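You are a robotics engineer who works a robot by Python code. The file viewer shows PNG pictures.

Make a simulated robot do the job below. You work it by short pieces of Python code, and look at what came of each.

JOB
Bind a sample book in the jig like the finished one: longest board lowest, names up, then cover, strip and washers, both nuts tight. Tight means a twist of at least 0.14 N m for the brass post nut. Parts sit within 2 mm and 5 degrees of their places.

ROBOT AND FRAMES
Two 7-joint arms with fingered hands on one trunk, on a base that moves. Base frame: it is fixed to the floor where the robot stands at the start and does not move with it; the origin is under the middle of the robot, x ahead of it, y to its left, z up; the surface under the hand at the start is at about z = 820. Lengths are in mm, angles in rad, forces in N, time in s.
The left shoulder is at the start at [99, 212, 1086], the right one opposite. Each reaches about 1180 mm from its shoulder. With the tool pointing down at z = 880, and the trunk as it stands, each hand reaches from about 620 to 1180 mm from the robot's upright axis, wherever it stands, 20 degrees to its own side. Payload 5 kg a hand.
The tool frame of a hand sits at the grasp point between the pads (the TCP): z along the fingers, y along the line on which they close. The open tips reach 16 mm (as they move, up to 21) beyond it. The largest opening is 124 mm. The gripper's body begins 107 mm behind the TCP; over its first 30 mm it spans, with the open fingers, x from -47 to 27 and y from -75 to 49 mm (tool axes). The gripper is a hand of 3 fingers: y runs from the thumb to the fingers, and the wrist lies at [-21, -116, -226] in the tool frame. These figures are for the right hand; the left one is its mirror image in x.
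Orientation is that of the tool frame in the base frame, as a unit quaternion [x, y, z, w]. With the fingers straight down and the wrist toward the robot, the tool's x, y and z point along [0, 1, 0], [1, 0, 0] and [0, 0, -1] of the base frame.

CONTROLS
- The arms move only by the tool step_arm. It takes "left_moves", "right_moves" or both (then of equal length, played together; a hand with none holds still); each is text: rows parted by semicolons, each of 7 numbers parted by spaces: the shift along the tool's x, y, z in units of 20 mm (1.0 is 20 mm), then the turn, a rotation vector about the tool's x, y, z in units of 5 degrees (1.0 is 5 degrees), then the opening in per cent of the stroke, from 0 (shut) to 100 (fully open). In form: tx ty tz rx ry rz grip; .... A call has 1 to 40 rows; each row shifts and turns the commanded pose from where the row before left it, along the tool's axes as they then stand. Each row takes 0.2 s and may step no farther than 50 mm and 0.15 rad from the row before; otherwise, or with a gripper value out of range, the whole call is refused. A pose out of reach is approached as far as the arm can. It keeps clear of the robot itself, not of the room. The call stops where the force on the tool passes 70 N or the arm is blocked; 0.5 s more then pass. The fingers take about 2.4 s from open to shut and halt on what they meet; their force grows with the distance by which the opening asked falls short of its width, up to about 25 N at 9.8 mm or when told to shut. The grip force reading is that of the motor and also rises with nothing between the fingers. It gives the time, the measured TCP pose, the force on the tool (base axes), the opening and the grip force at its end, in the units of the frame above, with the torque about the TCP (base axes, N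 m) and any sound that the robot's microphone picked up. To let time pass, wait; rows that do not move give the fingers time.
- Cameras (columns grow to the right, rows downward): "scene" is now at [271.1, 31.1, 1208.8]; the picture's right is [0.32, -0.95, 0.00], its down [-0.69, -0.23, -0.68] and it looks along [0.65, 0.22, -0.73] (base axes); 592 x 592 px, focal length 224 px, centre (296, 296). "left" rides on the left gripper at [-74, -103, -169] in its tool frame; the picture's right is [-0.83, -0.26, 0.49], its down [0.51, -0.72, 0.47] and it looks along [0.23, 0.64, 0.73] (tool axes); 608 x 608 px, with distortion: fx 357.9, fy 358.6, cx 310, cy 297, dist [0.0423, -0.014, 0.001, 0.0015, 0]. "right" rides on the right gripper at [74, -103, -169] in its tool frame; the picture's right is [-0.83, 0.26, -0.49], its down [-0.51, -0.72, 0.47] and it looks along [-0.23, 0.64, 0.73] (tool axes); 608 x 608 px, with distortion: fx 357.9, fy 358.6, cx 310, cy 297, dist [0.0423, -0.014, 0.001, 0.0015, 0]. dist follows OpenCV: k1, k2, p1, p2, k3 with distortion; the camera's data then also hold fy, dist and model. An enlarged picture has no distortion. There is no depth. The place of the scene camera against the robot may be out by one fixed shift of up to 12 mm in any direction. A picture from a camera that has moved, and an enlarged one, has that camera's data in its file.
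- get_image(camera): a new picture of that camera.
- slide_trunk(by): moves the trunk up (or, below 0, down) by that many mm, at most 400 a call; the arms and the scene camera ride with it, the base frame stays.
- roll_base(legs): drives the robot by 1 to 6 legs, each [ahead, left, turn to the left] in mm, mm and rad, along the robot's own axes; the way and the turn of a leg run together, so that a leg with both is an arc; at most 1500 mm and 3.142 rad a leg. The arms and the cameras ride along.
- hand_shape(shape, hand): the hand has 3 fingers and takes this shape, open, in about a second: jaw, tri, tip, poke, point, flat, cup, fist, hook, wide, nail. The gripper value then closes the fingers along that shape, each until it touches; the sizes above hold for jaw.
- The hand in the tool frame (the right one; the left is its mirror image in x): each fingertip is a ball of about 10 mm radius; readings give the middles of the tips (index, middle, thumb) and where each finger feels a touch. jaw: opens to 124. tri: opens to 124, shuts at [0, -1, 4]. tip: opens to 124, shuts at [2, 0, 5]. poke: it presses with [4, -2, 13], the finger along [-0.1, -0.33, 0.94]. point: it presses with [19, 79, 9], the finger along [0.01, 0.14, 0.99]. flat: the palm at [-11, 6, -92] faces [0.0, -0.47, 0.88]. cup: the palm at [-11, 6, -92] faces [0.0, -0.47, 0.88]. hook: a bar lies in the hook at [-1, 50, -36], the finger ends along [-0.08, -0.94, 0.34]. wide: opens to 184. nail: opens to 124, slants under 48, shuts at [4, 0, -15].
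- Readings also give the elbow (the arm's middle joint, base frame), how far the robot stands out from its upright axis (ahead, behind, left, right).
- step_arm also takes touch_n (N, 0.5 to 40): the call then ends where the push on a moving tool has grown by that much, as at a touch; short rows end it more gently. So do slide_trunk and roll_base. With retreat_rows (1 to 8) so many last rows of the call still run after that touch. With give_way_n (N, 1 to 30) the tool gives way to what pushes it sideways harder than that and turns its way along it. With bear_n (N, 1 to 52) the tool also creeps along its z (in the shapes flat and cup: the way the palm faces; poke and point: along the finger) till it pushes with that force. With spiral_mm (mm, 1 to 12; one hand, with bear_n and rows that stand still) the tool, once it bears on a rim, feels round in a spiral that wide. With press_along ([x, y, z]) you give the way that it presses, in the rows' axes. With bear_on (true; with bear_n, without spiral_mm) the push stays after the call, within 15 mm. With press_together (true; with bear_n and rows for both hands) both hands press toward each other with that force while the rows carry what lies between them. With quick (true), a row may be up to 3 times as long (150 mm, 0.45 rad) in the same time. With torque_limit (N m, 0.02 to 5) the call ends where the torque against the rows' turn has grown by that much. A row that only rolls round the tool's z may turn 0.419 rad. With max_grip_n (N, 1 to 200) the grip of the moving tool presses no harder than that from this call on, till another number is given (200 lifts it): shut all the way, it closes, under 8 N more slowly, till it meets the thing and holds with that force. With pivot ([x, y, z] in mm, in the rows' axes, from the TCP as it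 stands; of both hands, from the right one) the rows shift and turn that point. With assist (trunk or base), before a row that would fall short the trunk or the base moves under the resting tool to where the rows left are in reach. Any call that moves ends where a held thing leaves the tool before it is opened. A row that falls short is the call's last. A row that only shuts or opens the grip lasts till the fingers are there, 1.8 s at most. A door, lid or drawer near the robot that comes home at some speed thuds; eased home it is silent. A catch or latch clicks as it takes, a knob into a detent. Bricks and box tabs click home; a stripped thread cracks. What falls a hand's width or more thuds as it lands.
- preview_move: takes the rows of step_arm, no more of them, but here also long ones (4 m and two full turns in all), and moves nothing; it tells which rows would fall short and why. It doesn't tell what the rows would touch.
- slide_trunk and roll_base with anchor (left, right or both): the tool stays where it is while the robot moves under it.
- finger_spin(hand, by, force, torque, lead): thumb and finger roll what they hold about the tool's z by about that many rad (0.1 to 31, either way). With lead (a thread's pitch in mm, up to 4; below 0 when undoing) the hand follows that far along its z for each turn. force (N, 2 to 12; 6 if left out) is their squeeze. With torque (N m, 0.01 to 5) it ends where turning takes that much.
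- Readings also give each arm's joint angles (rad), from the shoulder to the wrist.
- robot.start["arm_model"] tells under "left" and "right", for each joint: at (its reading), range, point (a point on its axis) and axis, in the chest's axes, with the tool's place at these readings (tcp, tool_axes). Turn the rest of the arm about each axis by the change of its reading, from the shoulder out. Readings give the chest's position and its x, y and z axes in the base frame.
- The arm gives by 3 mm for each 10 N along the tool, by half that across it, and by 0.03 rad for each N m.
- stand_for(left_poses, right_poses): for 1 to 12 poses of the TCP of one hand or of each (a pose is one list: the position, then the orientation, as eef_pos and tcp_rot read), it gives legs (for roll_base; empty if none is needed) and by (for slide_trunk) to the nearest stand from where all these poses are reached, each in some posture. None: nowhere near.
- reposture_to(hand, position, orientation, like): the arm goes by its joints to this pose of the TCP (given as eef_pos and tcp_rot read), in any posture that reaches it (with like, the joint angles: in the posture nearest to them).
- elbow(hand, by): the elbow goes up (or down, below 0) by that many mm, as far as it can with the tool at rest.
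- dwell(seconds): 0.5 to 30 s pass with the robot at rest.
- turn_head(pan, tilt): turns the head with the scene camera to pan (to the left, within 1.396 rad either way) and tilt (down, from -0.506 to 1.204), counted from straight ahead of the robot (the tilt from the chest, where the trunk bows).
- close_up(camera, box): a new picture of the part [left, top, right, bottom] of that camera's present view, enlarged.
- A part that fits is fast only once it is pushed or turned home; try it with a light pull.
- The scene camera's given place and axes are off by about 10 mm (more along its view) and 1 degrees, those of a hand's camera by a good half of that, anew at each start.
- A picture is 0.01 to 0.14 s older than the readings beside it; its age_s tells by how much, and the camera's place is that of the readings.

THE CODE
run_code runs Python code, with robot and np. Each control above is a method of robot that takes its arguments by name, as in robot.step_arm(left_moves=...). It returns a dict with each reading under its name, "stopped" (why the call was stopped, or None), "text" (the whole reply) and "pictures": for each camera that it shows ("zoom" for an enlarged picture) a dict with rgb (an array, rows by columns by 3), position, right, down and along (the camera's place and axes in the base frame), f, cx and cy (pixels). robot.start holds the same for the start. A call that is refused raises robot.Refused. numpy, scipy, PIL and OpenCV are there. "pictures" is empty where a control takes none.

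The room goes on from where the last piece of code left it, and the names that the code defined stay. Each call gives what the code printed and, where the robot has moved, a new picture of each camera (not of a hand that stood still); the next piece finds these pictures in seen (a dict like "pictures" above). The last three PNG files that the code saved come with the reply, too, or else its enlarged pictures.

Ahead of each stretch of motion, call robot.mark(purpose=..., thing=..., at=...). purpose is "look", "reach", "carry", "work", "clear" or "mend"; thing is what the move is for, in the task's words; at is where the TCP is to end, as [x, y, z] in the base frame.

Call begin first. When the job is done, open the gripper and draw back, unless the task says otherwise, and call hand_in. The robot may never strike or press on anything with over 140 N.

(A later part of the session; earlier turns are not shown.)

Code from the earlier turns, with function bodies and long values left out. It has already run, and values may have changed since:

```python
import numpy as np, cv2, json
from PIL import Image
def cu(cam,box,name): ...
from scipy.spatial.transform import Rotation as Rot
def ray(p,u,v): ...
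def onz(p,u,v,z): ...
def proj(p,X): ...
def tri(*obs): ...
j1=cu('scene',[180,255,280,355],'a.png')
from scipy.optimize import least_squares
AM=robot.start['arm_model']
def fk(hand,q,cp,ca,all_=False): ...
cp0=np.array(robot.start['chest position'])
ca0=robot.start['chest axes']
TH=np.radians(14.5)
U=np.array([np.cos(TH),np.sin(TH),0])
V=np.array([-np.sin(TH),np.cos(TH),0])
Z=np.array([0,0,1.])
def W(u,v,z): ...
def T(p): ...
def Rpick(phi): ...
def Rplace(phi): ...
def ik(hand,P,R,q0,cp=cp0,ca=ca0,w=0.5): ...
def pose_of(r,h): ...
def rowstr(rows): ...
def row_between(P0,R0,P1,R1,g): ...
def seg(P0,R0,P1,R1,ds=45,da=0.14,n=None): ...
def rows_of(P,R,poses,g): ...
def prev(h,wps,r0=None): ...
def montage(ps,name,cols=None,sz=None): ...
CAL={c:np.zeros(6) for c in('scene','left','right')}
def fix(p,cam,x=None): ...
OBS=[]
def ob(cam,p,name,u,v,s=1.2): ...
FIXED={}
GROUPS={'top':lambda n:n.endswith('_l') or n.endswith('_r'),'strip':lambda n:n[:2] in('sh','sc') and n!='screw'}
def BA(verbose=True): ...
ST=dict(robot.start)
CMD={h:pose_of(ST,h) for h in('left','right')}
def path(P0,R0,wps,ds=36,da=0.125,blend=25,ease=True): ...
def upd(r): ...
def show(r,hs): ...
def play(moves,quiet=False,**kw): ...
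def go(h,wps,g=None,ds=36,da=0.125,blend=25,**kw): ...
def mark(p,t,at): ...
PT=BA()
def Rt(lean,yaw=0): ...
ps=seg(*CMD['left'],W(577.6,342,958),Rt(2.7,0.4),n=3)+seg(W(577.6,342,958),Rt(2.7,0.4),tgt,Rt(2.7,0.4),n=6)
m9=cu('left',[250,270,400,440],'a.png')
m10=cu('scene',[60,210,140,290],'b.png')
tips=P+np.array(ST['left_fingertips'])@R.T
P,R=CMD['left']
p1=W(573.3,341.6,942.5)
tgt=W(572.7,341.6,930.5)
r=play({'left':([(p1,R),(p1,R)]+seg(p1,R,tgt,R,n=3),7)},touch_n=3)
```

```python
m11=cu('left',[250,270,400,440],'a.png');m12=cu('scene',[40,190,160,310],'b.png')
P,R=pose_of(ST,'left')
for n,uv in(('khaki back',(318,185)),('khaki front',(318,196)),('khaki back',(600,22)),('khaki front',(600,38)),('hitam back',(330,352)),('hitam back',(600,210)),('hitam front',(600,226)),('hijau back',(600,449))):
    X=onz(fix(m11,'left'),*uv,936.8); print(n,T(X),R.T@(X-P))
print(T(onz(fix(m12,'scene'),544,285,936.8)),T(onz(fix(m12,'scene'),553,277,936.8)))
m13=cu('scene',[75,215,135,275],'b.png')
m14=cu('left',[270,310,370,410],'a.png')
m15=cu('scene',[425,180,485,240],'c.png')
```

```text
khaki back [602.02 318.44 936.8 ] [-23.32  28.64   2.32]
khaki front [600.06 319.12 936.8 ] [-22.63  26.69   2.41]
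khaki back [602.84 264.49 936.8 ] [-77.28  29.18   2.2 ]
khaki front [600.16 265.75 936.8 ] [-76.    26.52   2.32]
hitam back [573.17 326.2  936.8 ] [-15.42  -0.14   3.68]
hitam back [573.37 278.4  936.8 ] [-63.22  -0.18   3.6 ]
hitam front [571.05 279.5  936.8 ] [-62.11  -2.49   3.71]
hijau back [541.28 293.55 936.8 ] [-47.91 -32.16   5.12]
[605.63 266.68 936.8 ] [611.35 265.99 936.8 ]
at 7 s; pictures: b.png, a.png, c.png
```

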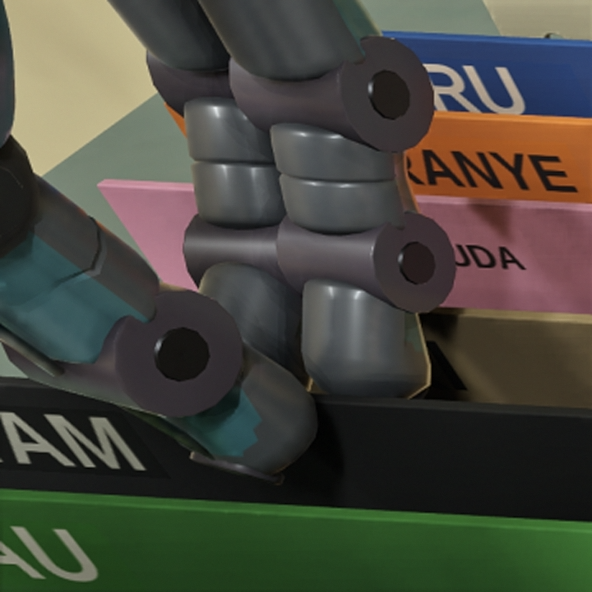

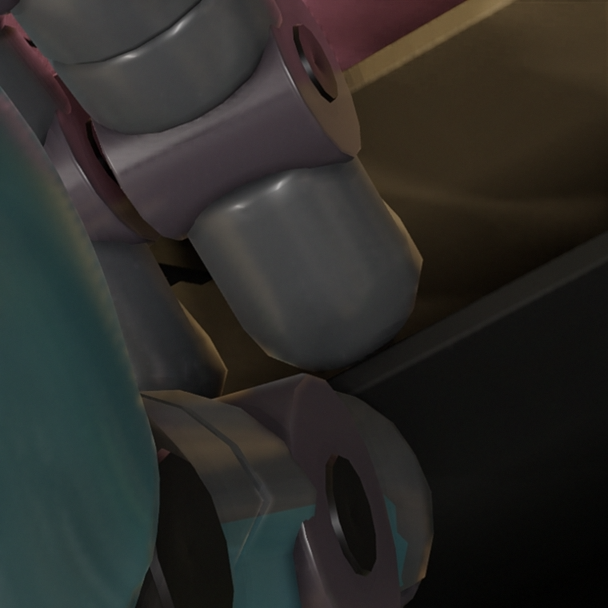

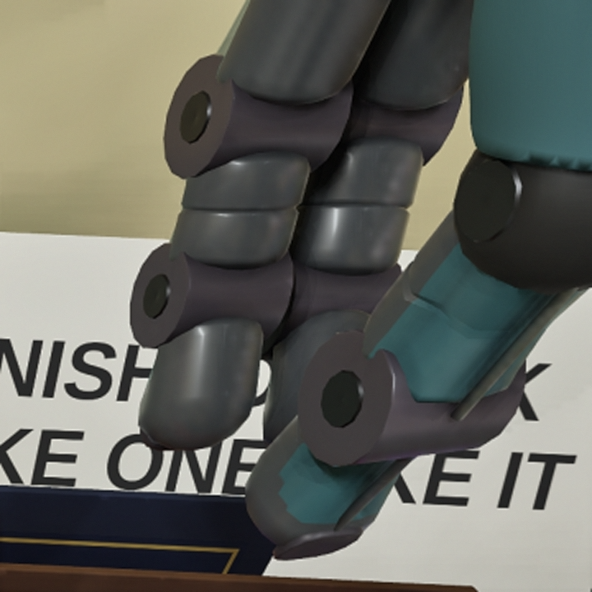

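```python
P,R=CMD['left']
p0=W(574.4,341.6,940.7);p1=W(574.4,341.6,944.5); p2=W(571.2,341.6,944.5)
mark('mend','longest board (HITAM)',p2)
r=play({'left':([(p0,R),(p0,R),(p1,R),(p1,R),(p2,R)],10)})
print(r['left_fingertips'],r.get('left_touch'))
m11=cu('left',[250,270,400,440],'a.png');m12=cu('scene',[40,190,160,310],'b.png')
```

```text
left uvz [571.99 340.95 945.7 ] err [ 0.79 -0.65  1.2 ] [-0.16  0.02  0.  ] open 12.0 gf 0.0 F [0.0, 0.9, 0.4] Tq [-0.01, 0.0, -0.02] elbow [201.49 639.31 953.1 ] q [0.059, 1.199, 1.044, 2.457, 1.25, -1.677, 0.759]
  t 8.2 stopped: None ["left joints allow a turn about the tool's z of: [3.84, -0.698]"]
[[-7.8, 16.2, 5.1], [15.8, 15.8, 4.9], [0.4, -17.2, 3.6]] None
at 8 s; pictures: scene, left, a.png, b.png
```

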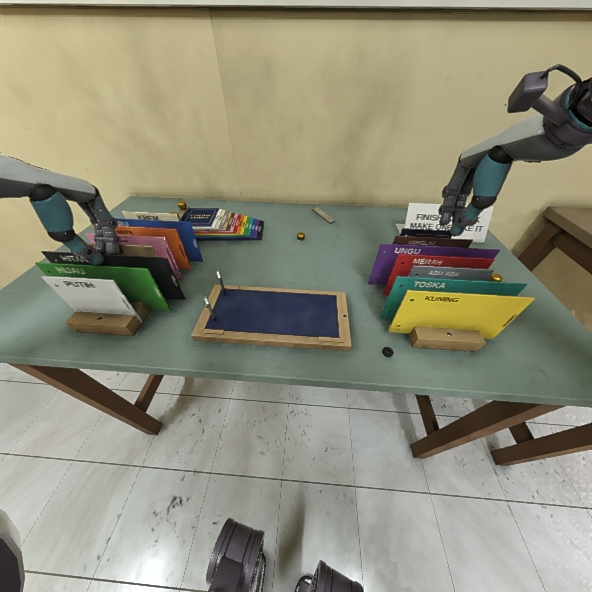

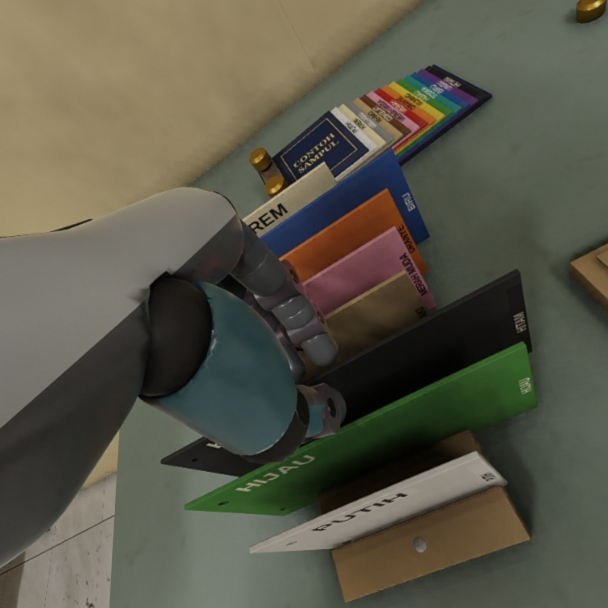

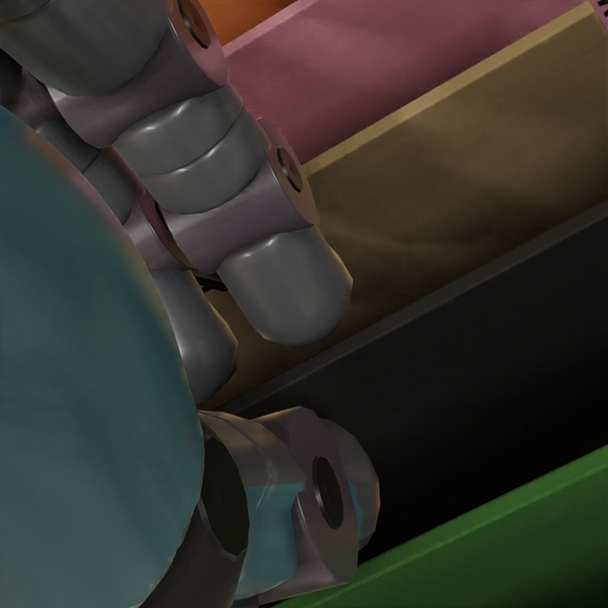

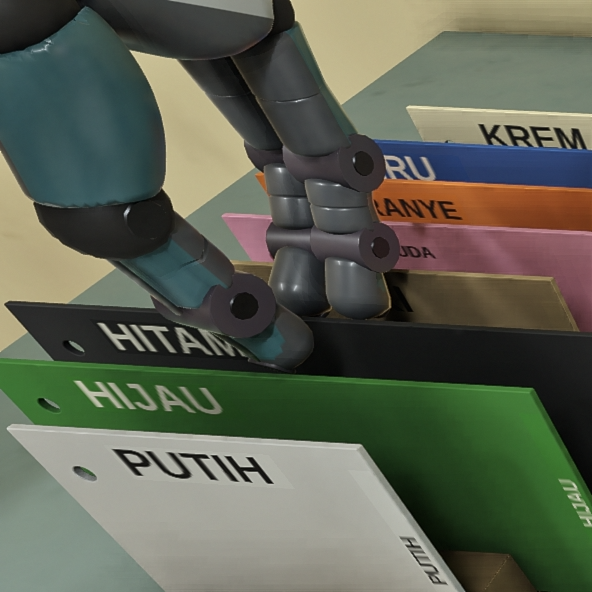

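```python
def sync(h):
    P,R=pose_of(ST,h); CMD[h]=(P,CMD[h][1])
sync('left'); P,R=CMD['left']
tgt=W(570.3,341.5,930.5)
mark('reach','longest board (HITAM)',tgt)
r=play({'left':(seg(P,R,tgt,R,n=4),10)},touch_n=3)
print(r['left_fingertips'],r.get('left_touch'))
m11=cu('left',[250,270,400,440],'a.png');m12=cu('scene',[40,190,160,310],'b.png')
```

```text
left uvz [571.24 342.07 941.2 ] err [ 0.94  0.57 10.7 ] [0. 0. 0.] open 11.9 gf 0.0 F [0.8, 0.3, 0.2] Tq [0.02, 0.02, 0.0] elbow [197.47 637.36 950.6 ] q [0.058, 1.192, 1.038, 2.463, 1.241, -1.674, 0.757]
  t 9.4 stopped: stopped in row 3 (left hand): the force on the tool changed by as much as was asked; the commanded pose now lies on the row's line, as far along as the tool got ["left joints allow a turn about the tool's z of: [3.84, -0.873]", "stopped in row 3 (left hand): the force on the tool changed by as much as was asked; the commanded pose now lies on the row's line, as far along as the tool got"]
  resync left
[[-7.8, 16.2, 5.1], [15.7, 14.8, 4.8], [0.4, -17.2, 3.6]] [None, [16.1, 38.4, 3.7], None]
at 9 s; pictures: scene, left, a.png, b.png
```

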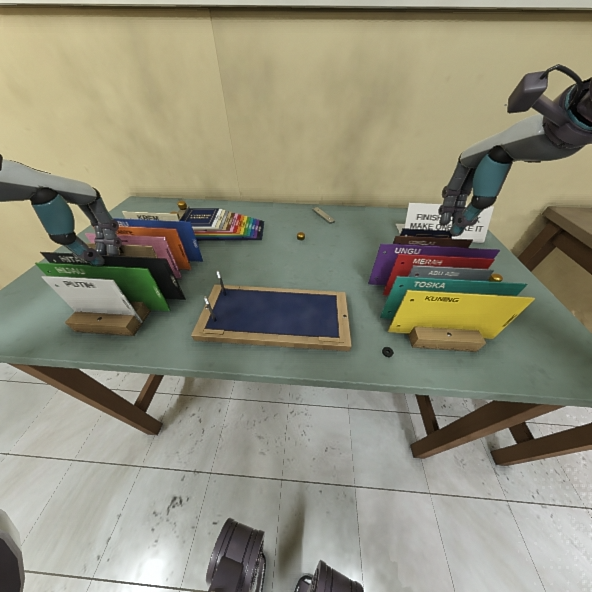

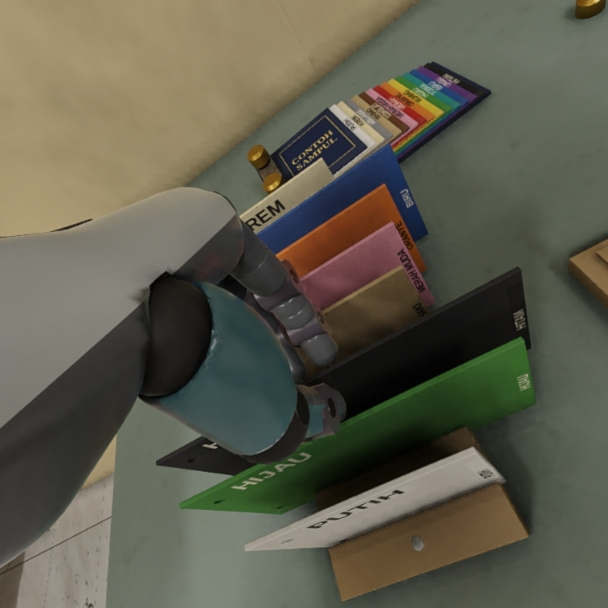

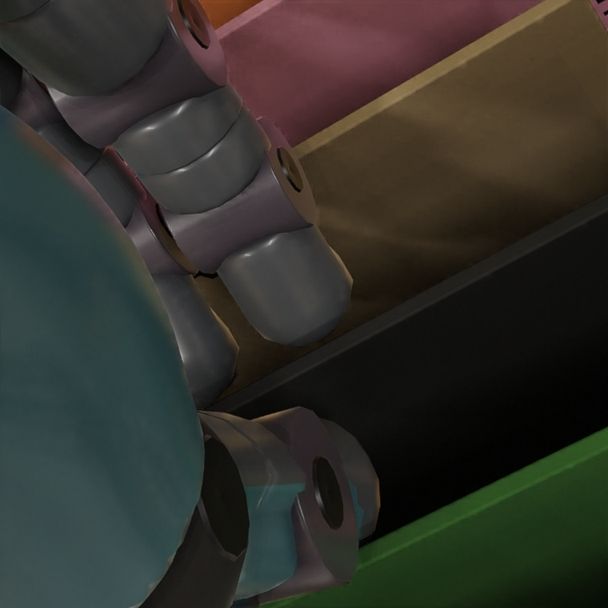

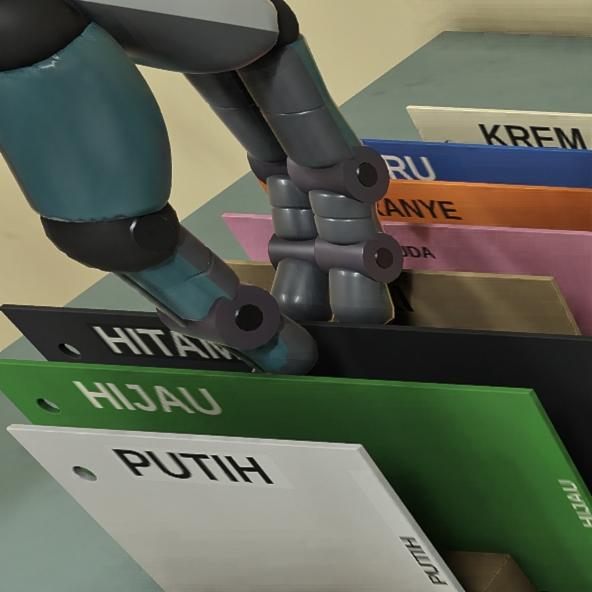

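```python
P,R=CMD['left']; R=Rt(2.7,0.4)
tgt=W(575.3,238,931.5)
mark('mend','longest board (HITAM)',tgt)
ps=[(W(573,342,946),R)]+path(W(573,342,946),R,[(W(576,238,946),R)],ds=25)
r=play({'left':(ps,10)})
print(r['left_fingertips'],r.get('left_touch'))
if not r['stopped']:
    sync('left')
    mark('reach','longest board (HITAM)',tgt)
    r=play({'left':(seg(*CMD['left'],tgt,R,n=4),10)},touch_n=3)
    print(r['left_fingertips'],r.get('left_touch'))
m11=cu('left',[250,270,400,440],'a.png');m12=cu('scene',[80,190,200,310],'b.png')
```

```text
left uvz [577.01 276.12 945.  ] err [ 1.01 38.12 -1.  ] [-0.02  0.33 -0.02] open 12.6 gf 0.0 F [1.0, 0.4, -0.2] Tq [-0.02, -0.02, -0.01] elbow [ 250.51  645.54 1018.4 ] q [0.075, 1.368, 0.935, 2.512, 1.248, -1.618, 0.986]
  t 11.1 stopped: None ['left hand out of reach, approached as far as the arm can: row 6 (row 6: joint 4 at its end (1 is at the shoulder); short by 20.0 mm and 0.0 rad)', "left joints allow a turn about the tool's z of: [4.014, 0.0]"]
  resync left
[[-7.8, 16.2, 5.1], [15.1, 15.0, 4.9], [0.4, -17.2, 3.6]] None
left uvz [577.36 270.66 945.  ] err [ 2.06 32.66 13.5 ] [ 0.14  0.31 -0.11] open 12.6 gf 0.0 F [0.7, -1.0, -0.9] Tq [-0.01, -0.05, -0.01] elbow [ 255.88  644.36 1021.  ] q [0.075, 1.381, 0.927, 2.513, 1.244, -1.611, 1.002]
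  t 11.7 stopped: None ['left hand out of reach, approached as far as the arm can: row 1 (row 1: joint 4 at its end (1 is at the shoulder); short by 6.0 mm and 0.0 rad)', "left joints allow a turn about the tool's z of: [4.014, 0.0]"]
  resync left
[[-7.8, 16.2, 5.1], [15.1, 15.0, 4.9], [0.4, -17.2, 3.6]] None
at 12 s; pictures: scene, left, a.png, b.png
```

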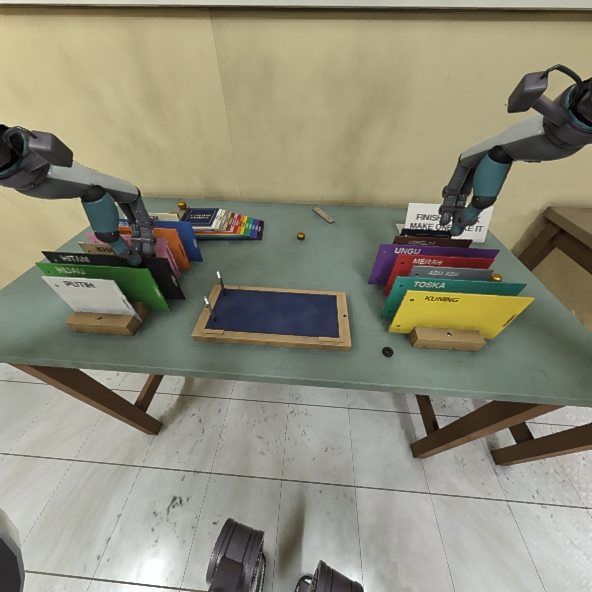

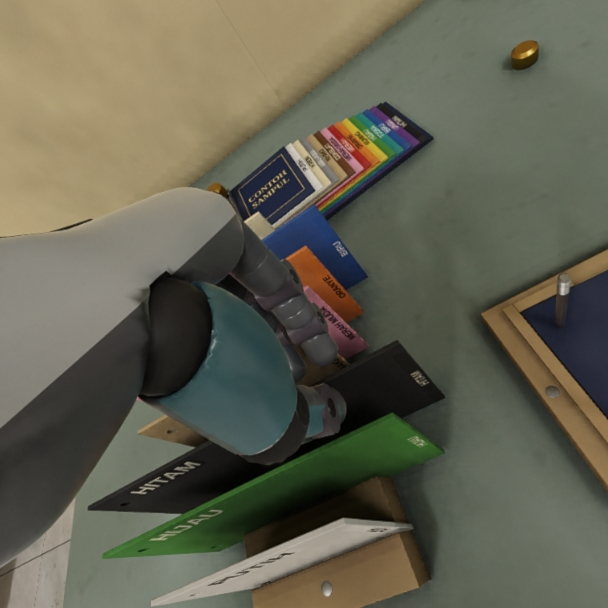

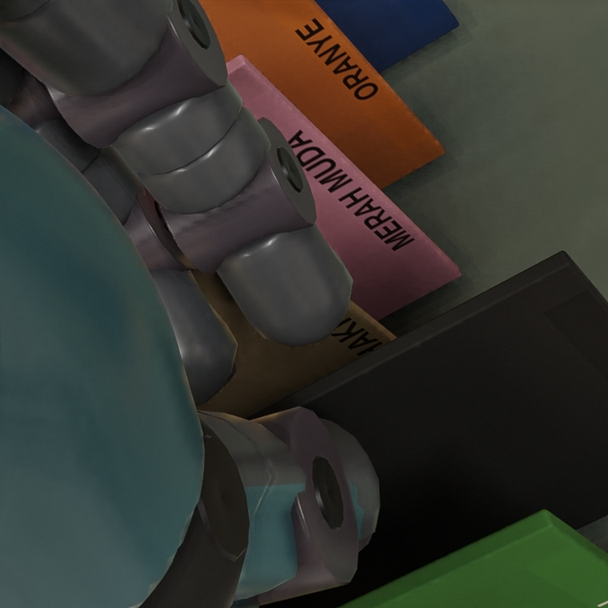

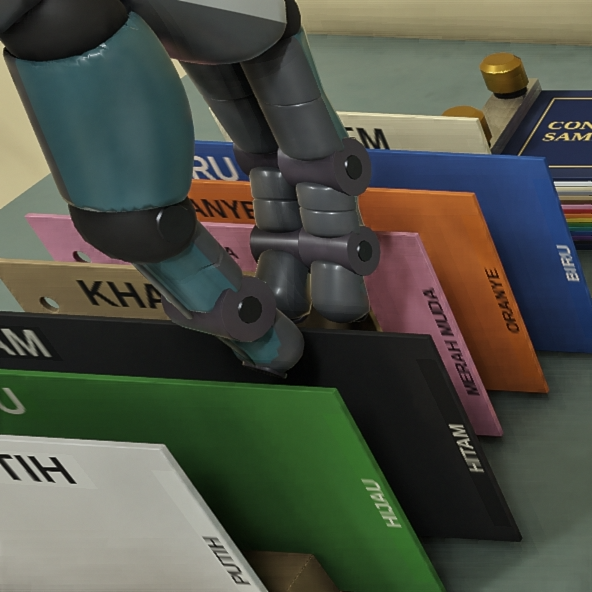

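```python
def chest(du,dv,dth,dz=0):
    Rz=Rot.from_rotvec(Z*dth).as_matrix()
    return Rz@cp0+W(du,dv,dz),(Rz@np.array(ca0).T).T
def best_margin(h,P,R,cp,ca,seeds):
    rg=np.array(AM[h]['range']); best=(-1,None)
    for q0 in seeds:
        def f(q):
            p,r=fk(h,q,cp,ca); m=np.minimum(q-rg[:,0],rg[:,1]-q)
            return np.r_[p-P,200*Rot.from_matrix(r@R.T).as_rotvec(),3*np.maximum(0,0.45-m)**2]
        s=least_squares(f,np.clip(q0,rg[:,0]+.03,rg[:,1]-.03),bounds=(rg[:,0],rg[:,1]),max_nfev=60)
        e=np.linalg.norm(s.fun[:6]); m=np.minimum(s.x-rg[:,0],rg[:,1]-s.x).min() if e<1 else -e/100
        if m>best[0]: best=(m,s.x)
    return best
def Rpl(tilt,phi=0): return Rot.from_rotvec(-U*np.radians(tilt)).as_matrix()@Rplace(np.radians(phi))
print(T(Rpl(8)[:,0]))
qL=[np.array([0.075,1.38,0.93,2.4,1.24,-1.6,1.0])]; qR=[np.array([2.159,0.904,-1.215,2.08,1.196,-1.461,0.89])]
pL=[np.array([2.5,0.73,-2.17,1.57,2.55,-1.76,0.9]),np.array([-0.31,2.18,0.57,1.85,2.84,-1.18,1.2])]; pR=[np.array([2.26,-0.06,-1.84,1.05,2.46,-1.9,0.91])]
tests=[('left',W(576,238,931),Rt(2.7),qL),('left',W(508,342,931),Rt(2.7),qL),('left',W(508,342,1000),Rt(2.7),qL),('right',W(530,-315,931),Rt(2.7),qR),('right',W(530,-315,1000),Rt(2.7),qR),
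 ('left',W(590,-70,890),Rpl(8),pL),('left',W(590,60,900),Rpl(8),pL),('right',W(590,-50,890),Rpl(8),pR),('right',W(590,70,900),Rpl(8),pR),('right',W(510,130,900),Rt(0),qR),('left',W(510,130,900),Rt(0),qL)]
for du,dv,dth,dz in((0,0,0,0),(-60,0,0,0),(-100,0,0,0),(0,0,TH,0),(-50,0,TH,0),(-90,0,TH,0),(-50,0,TH,100),(-90,0,TH,150),(-50,0,TH,-100),(0,0,TH,250)):
    cp,ca=chest(du,dv,dth,dz)
    print((du,dv,round(dth,2),dz),np.array([best_margin(h,P,R,cp,ca,s)[0] for h,P,R,s in tests]))
```

```text
[-0.    0.99 -0.14]
(0, 0, 0, 0) [-0.09 -0.2  -0.06  0.12  0.16  0.33  0.3   0.14  0.09  0.33 -0.65]
(-60, 0, 0, 0) [ 0.1   0.04  0.09  0.26  0.3   0.26  0.23  0.01 -0.03  0.42 -0.29]
(-100, 0, 0, 0) [ 0.2   0.12  0.17  0.36  0.39  0.2   0.18 -0.09 -0.23  0.44 -0.04]
(0, 0, np.float64(0.25), 0) [ 0.07 -0.04  0.03  0.    0.05  0.27  0.25  0.22  0.2   0.2  -0.32]
(-50, 0, np.float64(0.25), 0) [ 0.18  0.09  0.14  0.12  0.16  0.2   0.19  0.14  0.12  0.29 -0.02]
(-90, 0, np.float64(0.25), 0) [0.28 0.18 0.22 0.21 0.25 0.12 0.12 0.07 0.03 0.37 0.09]
(-50, 0, np.float64(0.25), 100) [0.17 0.07 0.08 0.1  0.1  0.26 0.26 0.21 0.19 0.29 0.  ]
(-90, 0, np.float64(0.25), 150) [0.28 0.18 0.16 0.21 0.19 0.19 0.21 0.16 0.11 0.39 0.12]
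(-50, 0, np.float64(0.25), -100) [0.25 0.16 0.25 0.19 0.27 0.11 0.09 0.05 0.02 0.34 0.05]
(0, 0, np.float64(0.25), 250) [0.14 0.07 0.   0.08 0.02 0.41 0.41 0.29 0.33 0.32 0.03]
at 12 s; pictures: none, as the robot has not moved
```

```python
sync('left')
mark('mend','stand square to the table for the boards',W(577,265,968))
r=go('left',[(W(578,270,968),Rt(2.7,0.4))],ds=15)
r=upd(robot.roll_base(legs=[[-74.4,-8,0.25]],anchor='both'))
show(r,['left','right'])
r=upd(robot.turn_head(pan=0.06,tilt=0.80))
print(r['text'])
```

```text
left uvz [578.79 270.6  966.9 ] err [ 0.79  0.6  -1.1 ] [-0.38  0.04 -0.1 ] open 12.6 gf 0.0 F [-0.1, -0.6, 0.8] Tq [-0.02, -0.02, 0.02] elbow [ 259.93  644.03 1029.1 ] q [0.106, 1.401, 0.953, 2.496, 1.3, -1.634, 1.0]
  t 12.4 stopped: None ["left joints allow a turn about the tool's z of: [4.014, -0.175]"]
left uvz [579.21 271.42 967.4 ] err [ 1.21  1.42 -0.6 ] [-0.19  0.18  0.22] open 12.6 gf 0.1 F [-0.5, 0.2, -0.4] Tq [0.0, 0.02, 0.0] elbow [ 195.96  633.51 1238.  ] q [-0.112, 2.005, 0.888, 2.232, 1.346, -1.145, 1.124]
right uvz [ 662.22 -311.84  990.3 ] err [2.72 3.16 0.3 ] [-0.07  0.09  0.04] open 12.2 gf 0.1 F [0.3, 0.1, -0.5] Tq [-0.02, 0.0, -0.02] elbow [ 248.09 -633.49 1078.1 ] q [2.11, 1.152, -1.168, 2.019, 1.194, -1.442, 0.833]
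  t 15.3 stopped: None []
time: 16.5
left_eef_pos: [492.8, 407.9, 967.2]
left_tcp_rot: [0.608, 0.794, -0.021, -0.014]
left_force: [0.3, 0.1, -0.2]
left_ft_torque: [0.04, -0.01, 0.01]
left_opening: 12.6
left_grasp_force: 0.0
left_shape: jaw
left_fingertips: [[-7.8, 16.2, 5.1], [15.1, 15.0, 4.9], [0.4, -17.2, 3.6]]
left_joint angles: [-0.112, 2.005, 0.888, 2.234, 1.346, -1.145, 1.124]
left_elbow: [31.1, 662.4, 1238.0]
right_eef_pos: [719.2, -135.9, 990.2]
right_tcp_rot: [0.612, 0.791, -0.001, 0.0]
right_force: [0.0, -0.4, -0.4]
right_ft_torque: [-0.02, 0.0, -0.03]
right_opening: 12.2
right_grasp_force: 0.1
right_shape: jaw
right_fingertips: [[8.0, 16.2, 5.3], [-15.0, 16.1, 4.0], [0.2, -17.0, 4.7]]
right_joint angles: [2.11, 1.152, -1.168, 2.019, 1.194, -1.442, 0.833]
right_elbow: [398.8, -551.2, 1078.1]
trunk travel left (down, up): [-276.0, 287.0]
robot x, y, heading: [-73.0, -17.5, 0.256]
stands out: [803.0, 297.0, 725.0, 724.0]
chest position: [7.9, 4.8, 1098.7]
chest axes: [[0.7824, 0.2019, -0.5892], [-0.2498, 0.9683, 0.0], [0.5705, 0.1472, 0.808]]
head pan, tilt: [0.059, 0.799]
at 17 s; pictures: scene, left
```

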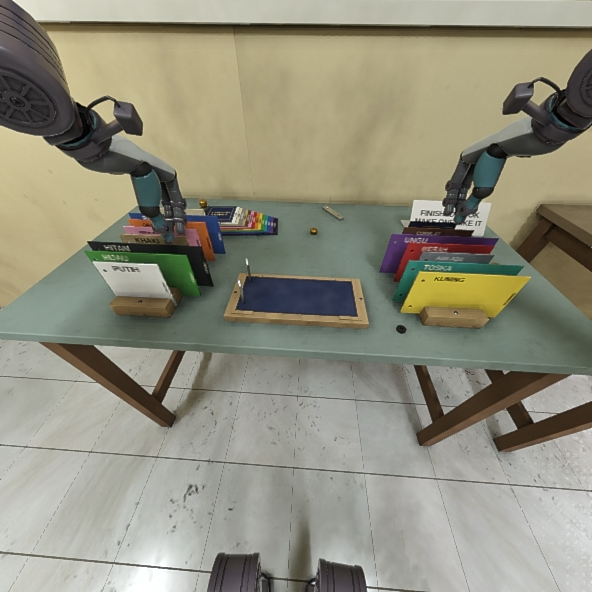

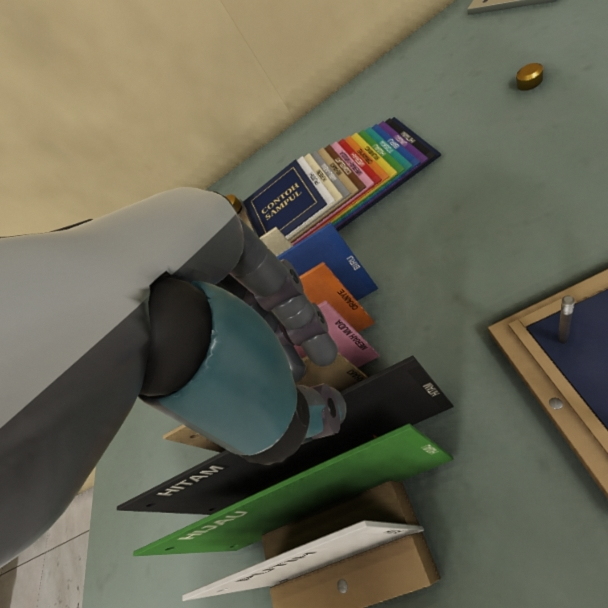

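```python
def mark_img(p,cam,pts,col=(255,0,255)):
    im=p['rgb'].copy(); q=fix(p,cam)
    for X in pts:
        if (np.array(X)-q['position'])@q['along']<=0: continue
        u,v=proj(q,np.array(X))[0]
        if abs(u)<3000 and abs(v)<3000: cv2.circle(im,(int(round(u*16)),int(round(v*16))),3*16,col,1,cv2.LINE_AA,4)
    return im
n1=cu('scene',[80,185,230,335],'a.png');n2=cu('scene',[375,190,535,350],'b.png');n3=cu('scene',[215,185,375,345],'c.png')
for p,f in((n1,'a.png'),(n2,'b.png'),(n3,'c.png')): Image.fromarray(mark_img(p,'scene',PT.values())).save(f)
```

```text
at 17 s; pictures: a.png, b.png, c.png
```

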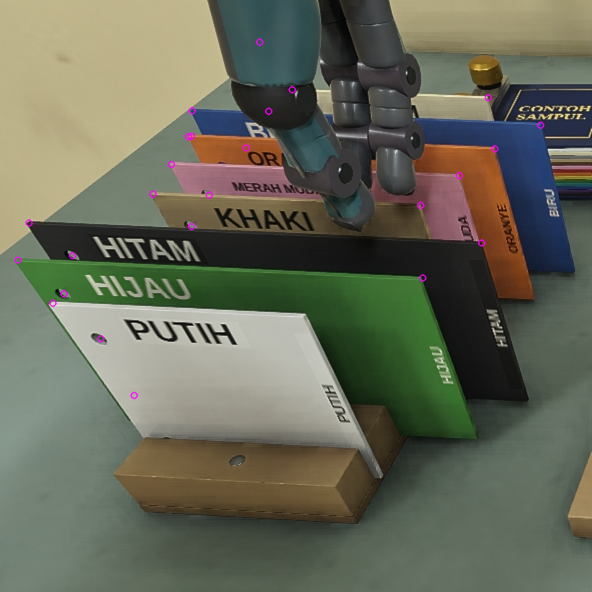

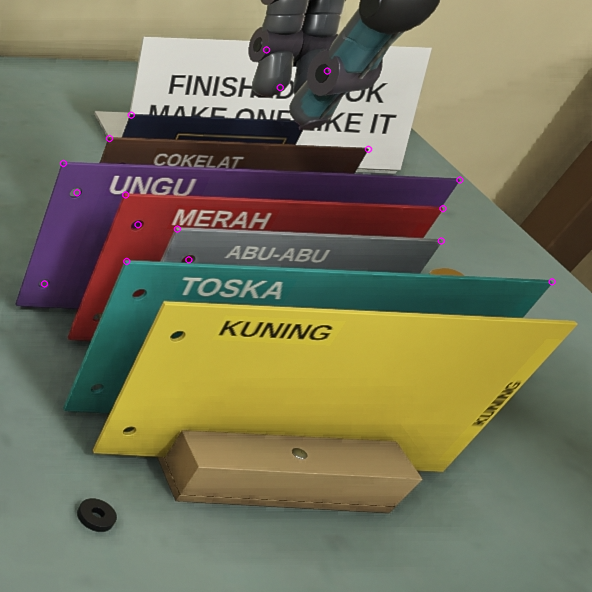

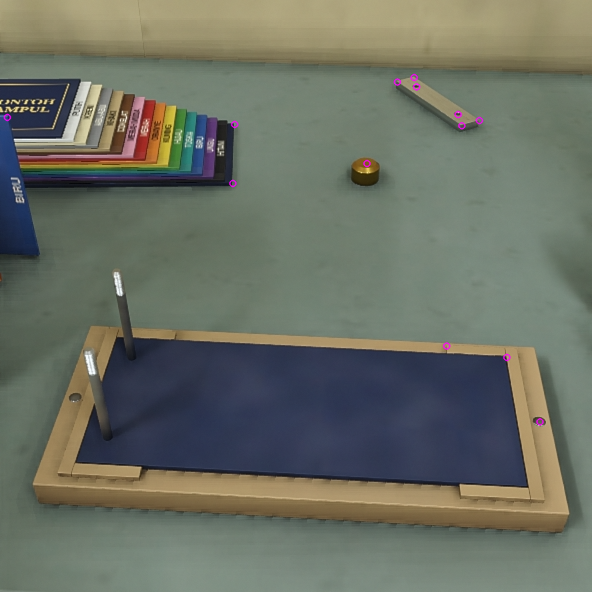

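```python
n4=cu('left',[470,250,608,420],'a.png');n5=cu('left',[100,340,470,608],'b.png');n6=cu('right',[70,260,420,608],'c.png')
for p,f,c in((n4,'a.png','left'),(n5,'b.png','left'),(n6,'c.png','right')): Image.fromarray(mark_img(p,c,PT.values())).save(f)
```

```text
at 17 s; pictures: a.png, b.png, c.png
```

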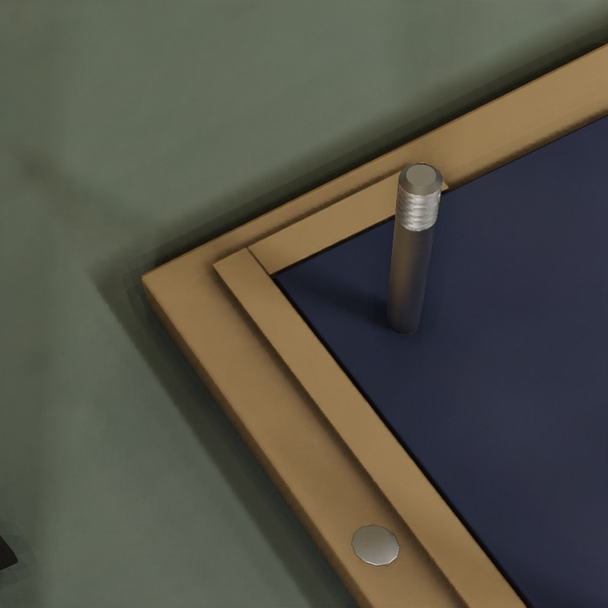

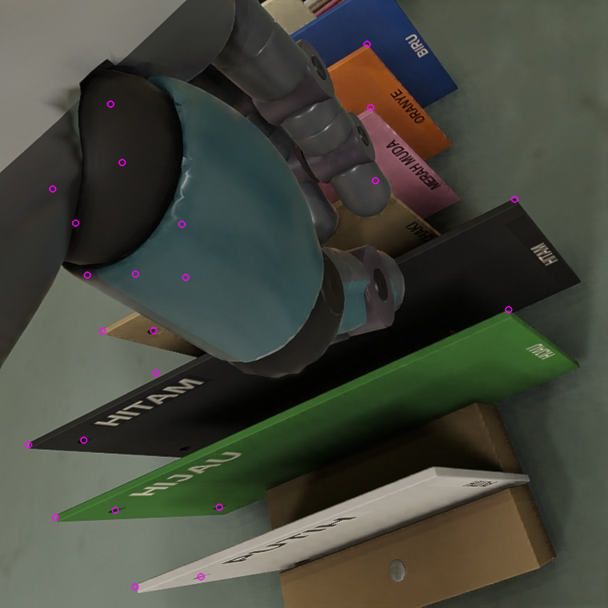

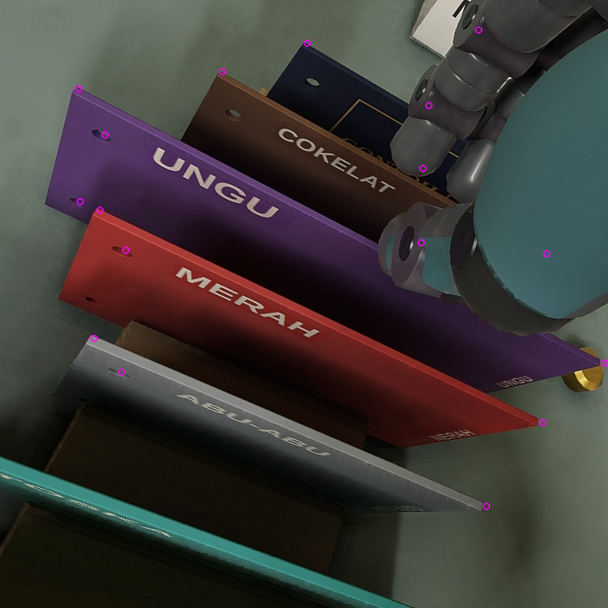

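```python
n7=cu('scene',[205,235,304,334],'a.png')
Image.fromarray(cv2.resize(n7['rgb'][100:480,110:330],None,fx=2.5,fy=2.5,interpolation=cv2.INTER_CUBIC)).save('b.png')
n8=cu('left',[520,270,608,370],'c.png')
```

```text
at 17 s; pictures: a.png, b.png, c.png
```

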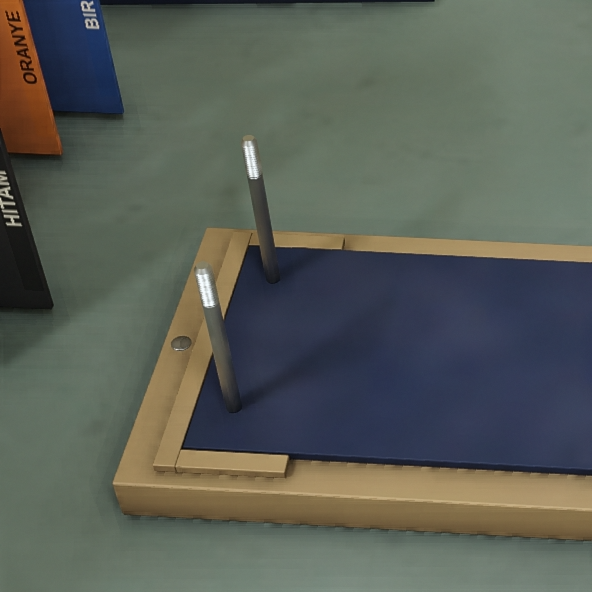

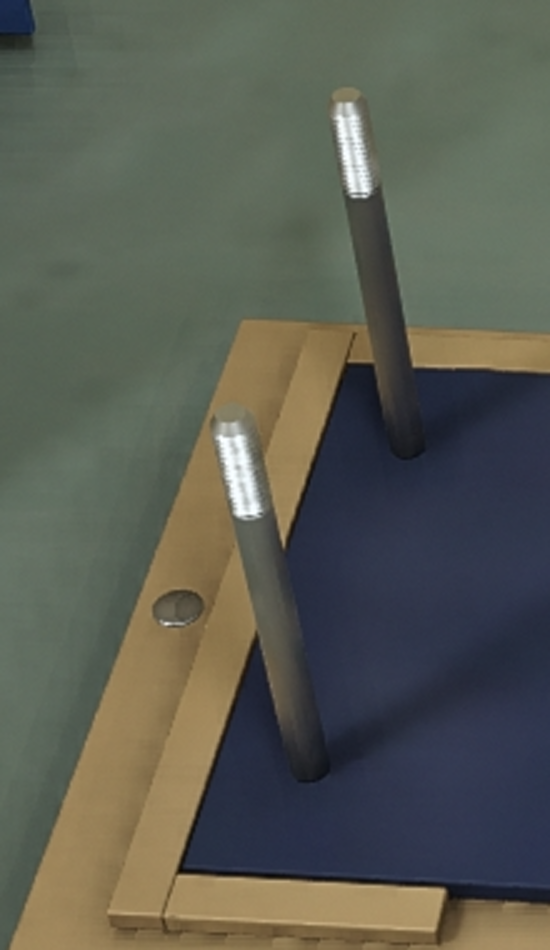

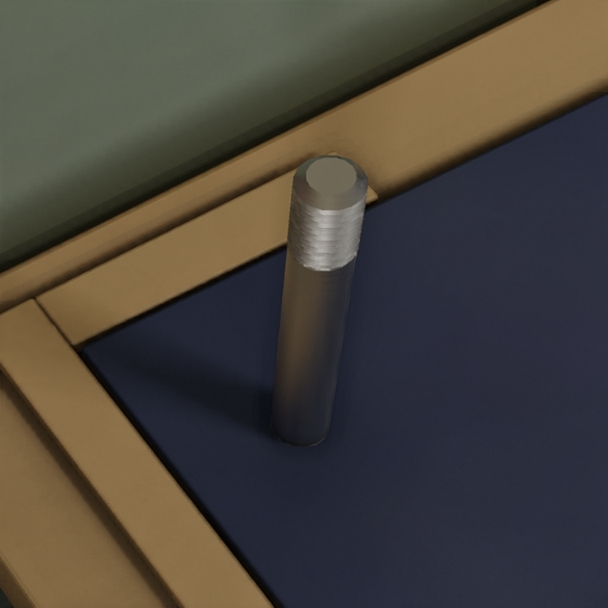

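```python
for i,o in enumerate(OBS):
    if o[0]=='scene': OBS[i]=o[:5]+(o[5]*1.8,)
for n,uv in dict(ptF=(248.2,137.8),ptN=(201.7,264.9),pbF=(272.5,278.5),pbN=(233.7,406.5),screwL=(180.7,342.5),ccFL=(247.7,245.7),jcFL=(206.9,228.1)).items(): ob('scene',n7,n,*uv,0.8)
for n,uv in dict(ptF=(225,97),ptN=(152,249),pbF=(268,237),pbN=(207,388),screwL=(161,312),jcFL=(208,177),ccFL=(248,198)).items(): ob('scene',j1,n,*uv,2.5)
ob('left',n8,'ptF',331,177);ob('left',n8,'pbF',302,424,2);ob('left',n8,'ccFL',79,346,2);ob('left',n4,'screwL',375,545);ob('left',n4,'jcFL',143,277,2)
for n,uv in dict(PUTIH_h=(99,339),HIJAU_h=(62,293.5),KHAKI_h=(191.5,226),HITAM_h=(72,255)).items(): ob('scene',n1,n,*uv)
for n,uv in dict(UNGU_h=(75.5,192.5),MERAH_h=(137.5,224.5),UNGU_b=(44,284),UNGU_r=(460,180),TOSKA_r=(552,281)).items(): ob('scene',n2,n,*uv)
for n,uv in dict(nut1=(365,163),screw=(538.5,421),corner=(505,356)).items(): ob('scene',n3,n,*uv)
for n,uv in dict(UNGU_h=(101,134),MERAH_h=(122,250),UNGU_b=(77,201),ABU_h=(118,372),UNGU_l=(75,89),MERAH_r=(540,423),ABU_r=(483,506)).items(): ob('right',n6,n,*uv,2)
for n,uv in dict(HITAM_h=(80,441),HIJAU_h=(113,511),HIJAU_b=(217,507.5),PUTIH_h=(198,577),HITAM_r=(515,201),HITAM_l=(27,446)).items(): ob('left',n5,n,*uv,2)
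PT=BA()
for n in('ptF','ptN','pbF','pbN','screwL','screw','ccFL','corner','jcFL','HITAM_l','HITAM_r','HITAM_h','UNGU_l','UNGU_r','UNGU_h','UNGU_b'): print(n,T(PT[n]))
for h in CMD: CMD[h]=pose_of(ST,h)
def prev(h,wps): return robot.preview_move(**{h+'_moves':rowstr(rows_of(*CMD[h],wps,10))})['text']
print(prev('left',[(W(576,238,931),Rt(2.7)),(W(576,238,1060),Rt(2.7)),(W(590,-70,1000),Rpl(8)),(W(590,-70,885),Rpl(8))]))
print(prev('left',[(W(508,342,931),Rt(2.7)),(W(508,342,1000),Rt(2.7)),(W(590,60,1000),Rpl(8)),(W(590,60,900),Rpl(8))]))
print(prev('right',[(W(530,-315,931),Rt(2.7)),(W(530,-315,1060),Rt(2.7)),(W(590,-50,1000),Rpl(8)),(W(590,-50,885),Rpl(8)),(W(590,70,900),Rpl(8)),(W(630,70,900),Rpl(8))]))
```

```text
scene [ 6.34 23.55 -6.54] [ 0.76  0.47 -0.72] sd [1.96 2.07 2.42] [0.16 0.11 0.09]
left [-0.63 -3.3   1.04] [ 0.04 -0.87 -0.58] sd [1.65 1.64 2.04] [0.12 0.16 0.11]
right [ 0.03  2.47 -0.28] [-0.05  0.25 -0.2 ] sd [1.62 1.91 1.97] [0.12 0.15 0.1 ]
rms 0.5757916926645956 [('left', 'HITAM_h', array([0.2, 2.6])), ('scene', 'screwL', array([1.7, 4.1]))]
ptF [577.04 128.17 911.81]
ptN [508.73 128.36 910.75]
pbF [577.51 127.95 844.43]
pbN [506.86 127.29 845.14]
screwL [543.31 156.66 837.68]
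screw [ 543.59 -128.94  840.44]
ccFL [597.49 142.16 843.94]
corner [ 598.94 -114.45  843.27]
jcFL [611.51 163.3  840.15]
HITAM_l [573.94 465.64 938.39]
HITAM_r [575.66 218.79 938.32]
HITAM_h [571.53 451.63 919.67]
UNGU_l [ 661.7  -195.68  938.34]
UNGU_r [ 663.12 -437.08  938.47]
UNGU_h [ 659.92 -209.58  919.36]
UNGU_b [ 656.94 -209.57  849.14]
left hand would fall short: row 3, 4 (row 3: joint 2 at its end (1 is at the shoulder); short by 131.0 mm and 0.628 rad; another posture of the arm reaches the last pose; with assist the robot looks for a place from which the rows are in reach)
left fingertips at the last pose, as now bent (base frame): [[587.0, 70.0, 871.0], [581.0, 92.0, 868.0], [584.0, 82.0, 903.0]]
left hand would fall short: row 3, 4 (row 3: joint 2, 6 at its end (1 is at the shoulder); short by 48.0 mm and 0.244 rad; another posture of the arm reaches the last pose; with assist the robot looks for a place from which the rows are in reach)
left fingertips at the last pose, as now bent (base frame): [[554.0, 196.0, 886.0], [548.0, 218.0, 883.0], [552.0, 208.0, 917.0]]
every row is in reach
right fingertips at the last pose, as now bent (base frame): [[587.0, 229.0, 885.0], [594.0, 207.0, 888.0], [589.0, 226.0, 919.0]]
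at 17 s; pictures: scene
```

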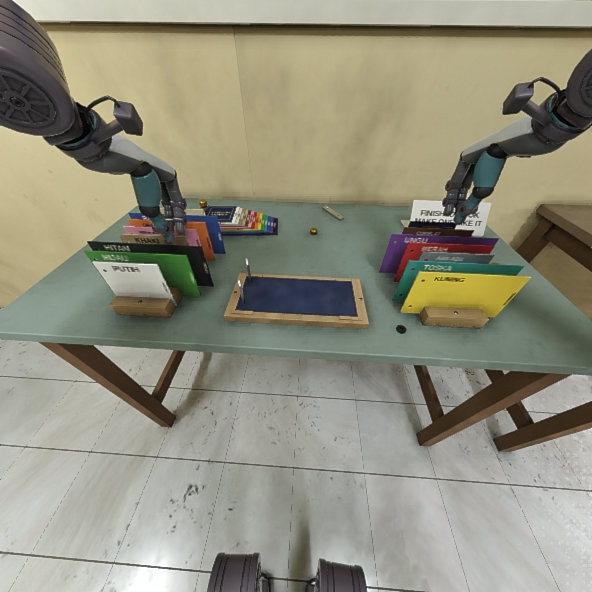

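```python
EXTRA=[]
def BA(verbose=True):
    names=sorted({o[2] for o in OBS}); X0=[]
    for n in names:
        if n in FIXED: X0.append(FIXED[n][0])
        elif n in PT: X0.append(PT[n])
        else: X0.append(tri(*[(fix(o[1],o[0]),o[3],o[4]) for o in OBS if o[2]==n])[0])
    cams=['scene','left','right']; idx={n:i for i,n in enumerate(names)}
    ci=np.array([cams.index(o[0]) for o in OBS]); pi=np.array([idx[o[2]] for o in OBS])
    Rs=[];Ps=[];ds=[];ws=[]
    for o in OBS:
        q=fix(o[1],o[0],np.zeros(6)); Rc=np.stack([q['right'],q['down'],q['along']],1); Rs.append(Rc);Ps.append(q['position'])
        d=Rc.T@ray(q,o[3],o[4])[1]; ds.append(d[:2]/d[2]); ws.append(1/np.hypot(o[5]/q['f'],0.0005))
    Rs,Ps,ds,ws=map(np.array,(Rs,Ps,ds,ws))
    sig=np.array([[10,15,10,.012,.012,.012],[3.5,3.5,5,.007,.007,.007],[3.5,3.5,5,.007,.007,.007]])
    gi=[[idx[n] for n in names if fn(n)] for fn in GROUPS.values()]
    def f(x):
        c=x[:18].reshape(3,6); X=x[18:].reshape(-1,3)
        L=np.einsum('nji,nj->ni',Rs,X[pi]-Ps)-c[ci,:3]
        L=np.einsum('nji,nj->ni',Rot.from_rotvec(c[:,3:]).as_matrix()[ci],L)
        r=[((L[:,:2]/L[:,2:]-ds)*ws[:,None]).ravel(),(c/sig).ravel()]
        for n,(p,s) in FIXED.items():
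            if n in idx: r.append((X[idx[n]]-p)/s)
        for g in gi:
            zz=X[g,2]; r.append((zz-zz.mean())/0.5)
        G=lambda n:X[idx[n]]
        for e in EXTRA: r.append(np.atleast_1d(e(G)))
        return np.concatenate(r)
    s=least_squares(f,np.r_[np.concatenate([CAL[c] for c in cams]),np.ravel(X0)],loss='soft_l1',x_scale='jac')
    for i,c in enumerate(cams): CAL[c]=s.x[6*i:6*i+6].copy()
    X=s.x[18:].reshape(-1,3); res=s.fun[:2*len(OBS)].reshape(-1,2)
    if verbose:
        for i,c in enumerate(cams): print(c,CAL[c][:3],np.degrees(CAL[c][3:]))
        print('rms',res.std(),[(o[0],o[2],r.round(1)) for o,r in zip(OBS,res) if np.abs(r).max()>2.5])
    return {n:X[i] for n,i in idx.items()}
EXTRA+= [lambda G:(G('KHAKI_l')[2]-936.5)/0.5, lambda G:(G('ptF')-G('pbF'))[:2]/0.2, lambda G:(G('ptN')-G('pbN'))[:2]/0.2,
  lambda G:(G('ptF')[2]-G('ptN')[2])/0.1, lambda G:(G('pbF')[2]-G('pbN')[2])/0.1, lambda G:(G('pbF')[2]-G('corner')[2])/0.3]
PT=BA()
for n in('ptF','ptN','pbF','pbN','screwL','screw','ccFL','corner','jcFL','HITAM_l','HITAM_r','HITAM_h','UNGU_l','UNGU_r','UNGU_h','UNGU_b','KHAKI_r','sc1','nut1'): print(n,T(PT[n]))
def campic(h,P,R):
    p=robot.start['pictures'][h]; P0,R0=pose_of(robot.start,h); q={k:v for k,v in p.items() if k!='rgb'}
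    M=R@R0.T; q['position']=P+M@(p['position']-P0)
    for k in('right','down','along'): q[k]=M@p[k]
    return fix(q,h)
for P,yaw in((W(600,540,1060),-55),(W(600,540,1040),-70),(W(560,550,1040),-60)):
    print(proj(campic('left',P,Rt(0,yaw)),np.array([PT['ptF'],PT['ptN']])).ravel(),prev('left',[(W(579,271,1010),Rt(0)),(P,Rt(0,yaw))])[:200])
print(prev('right',[(W(640,-250,1010),Rt(0)),(W(576,266,1000),Rt(2.7)),(W(576,266,931),Rt(2.7)),(W(576,266,1060),Rt(2.7)),(W(590,-30,1000),Rpl(8)),(W(590,-30,885),Rpl(8))]))
print(prev('right',[(W(640,-250,1010),Rt(0)),(W(508,342,1000),Rt(2.7)),(W(508,342,931),Rt(2.7)),(W(508,342,1060),Rt(2.7)),(W(590,60,1000),Rpl(8)),(W(590,60,900),Rpl(8))]))
```

```text
scene [ 6.75 24.68 -6.1 ] [ 0.73  0.45 -0.73]
left [-0.3  -2.49  1.81] [-0.01 -0.8  -0.6 ]
right [-0.32  3.47  0.47] [-0.07  0.21 -0.23]
rms 0.5903918889975298 [('left', 'HITAM_h', array([0.1, 2.6])), ('scene', 'ptF', array([-0.3,  2.5])), ('scene', 'screwL', array([1.6, 4.3]))]
ptF [576.93 128.   909.97]
ptN [507.34 127.7  909.98]
pbF [577.02 127.93 842.63]
pbN [507.33 127.66 842.62]
screwL [542.83 156.61 835.97]
screw [ 542.99 -129.21  839.09]
ccFL [597.1  142.11 842.28]
corner [ 598.23 -114.47  842.56]
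jcFL [611.16 163.26 838.47]
HITAM_l [573.5  465.88 936.88]
HITAM_r [575.31 218.85 936.83]
HITAM_h [571.07 451.83 918.18]
UNGU_l [ 661.31 -195.96  936.83]
UNGU_r [ 662.83 -437.47  936.95]
UNGU_h [ 659.49 -209.86  917.88]
UNGU_b [ 656.46 -209.85  847.64]
KHAKI_r [609.33 265.98 936.83]
sc1 [1038.07  -52.73  831.91]
nut1 [851.64 -21.96 838.71]
[472.46 103.27 539.    83.96] every row is in reach
left fingertips at the last pose, as now bent (base frame): [[453.0, 657.0, 1055.0], [468.0, 675.0, 1055.0], [433.0, 685.0, 1056.0]]
[385.07 118.81 436.9   94.15] every row is in reach
left fingertips at the last pose, as now bent (base frame): [[448.0, 656.0, 1035.0], [467.0, 669.0, 1035.0], [436.0, 688.0, 1036.0]]
[408.76 104.61 464.54  83.83] every row is in reach
left fingertips at the last pose, as now bent (base frame): [[410.0, 657.0, 1035.0], [426.0, 673.0, 1035.0], [393.0, 686.0, 1036.0]]
right hand would fall short: row 2, 3, 4, 5 (row 2: the arm would meet the other arm; short by 102.0 mm and 0.0 rad; another posture of the arm reaches the last pose; with assist the robot looks for a place from which the rows are in reach)
right fingertips at the last pose, as now bent (base frame): [[573.0, 122.0, 870.0], [580.0, 101.0, 873.0], [575.0, 119.0, 903.0]]
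right hand would fall short: row 2, 3, 4, 5, 6 (row 2: the arm would meet the other arm; short by 168.0 mm and 0.017 rad; another posture of the arm reaches the last pose; with assist the robot looks for a place from which the rows are in reach)
right fingertips at the last pose, as now bent (base frame): [[550.0, 210.0, 885.0], [557.0, 188.0, 888.0], [552.0, 206.0, 919.0]]
at 17 s; pictures: scene
```

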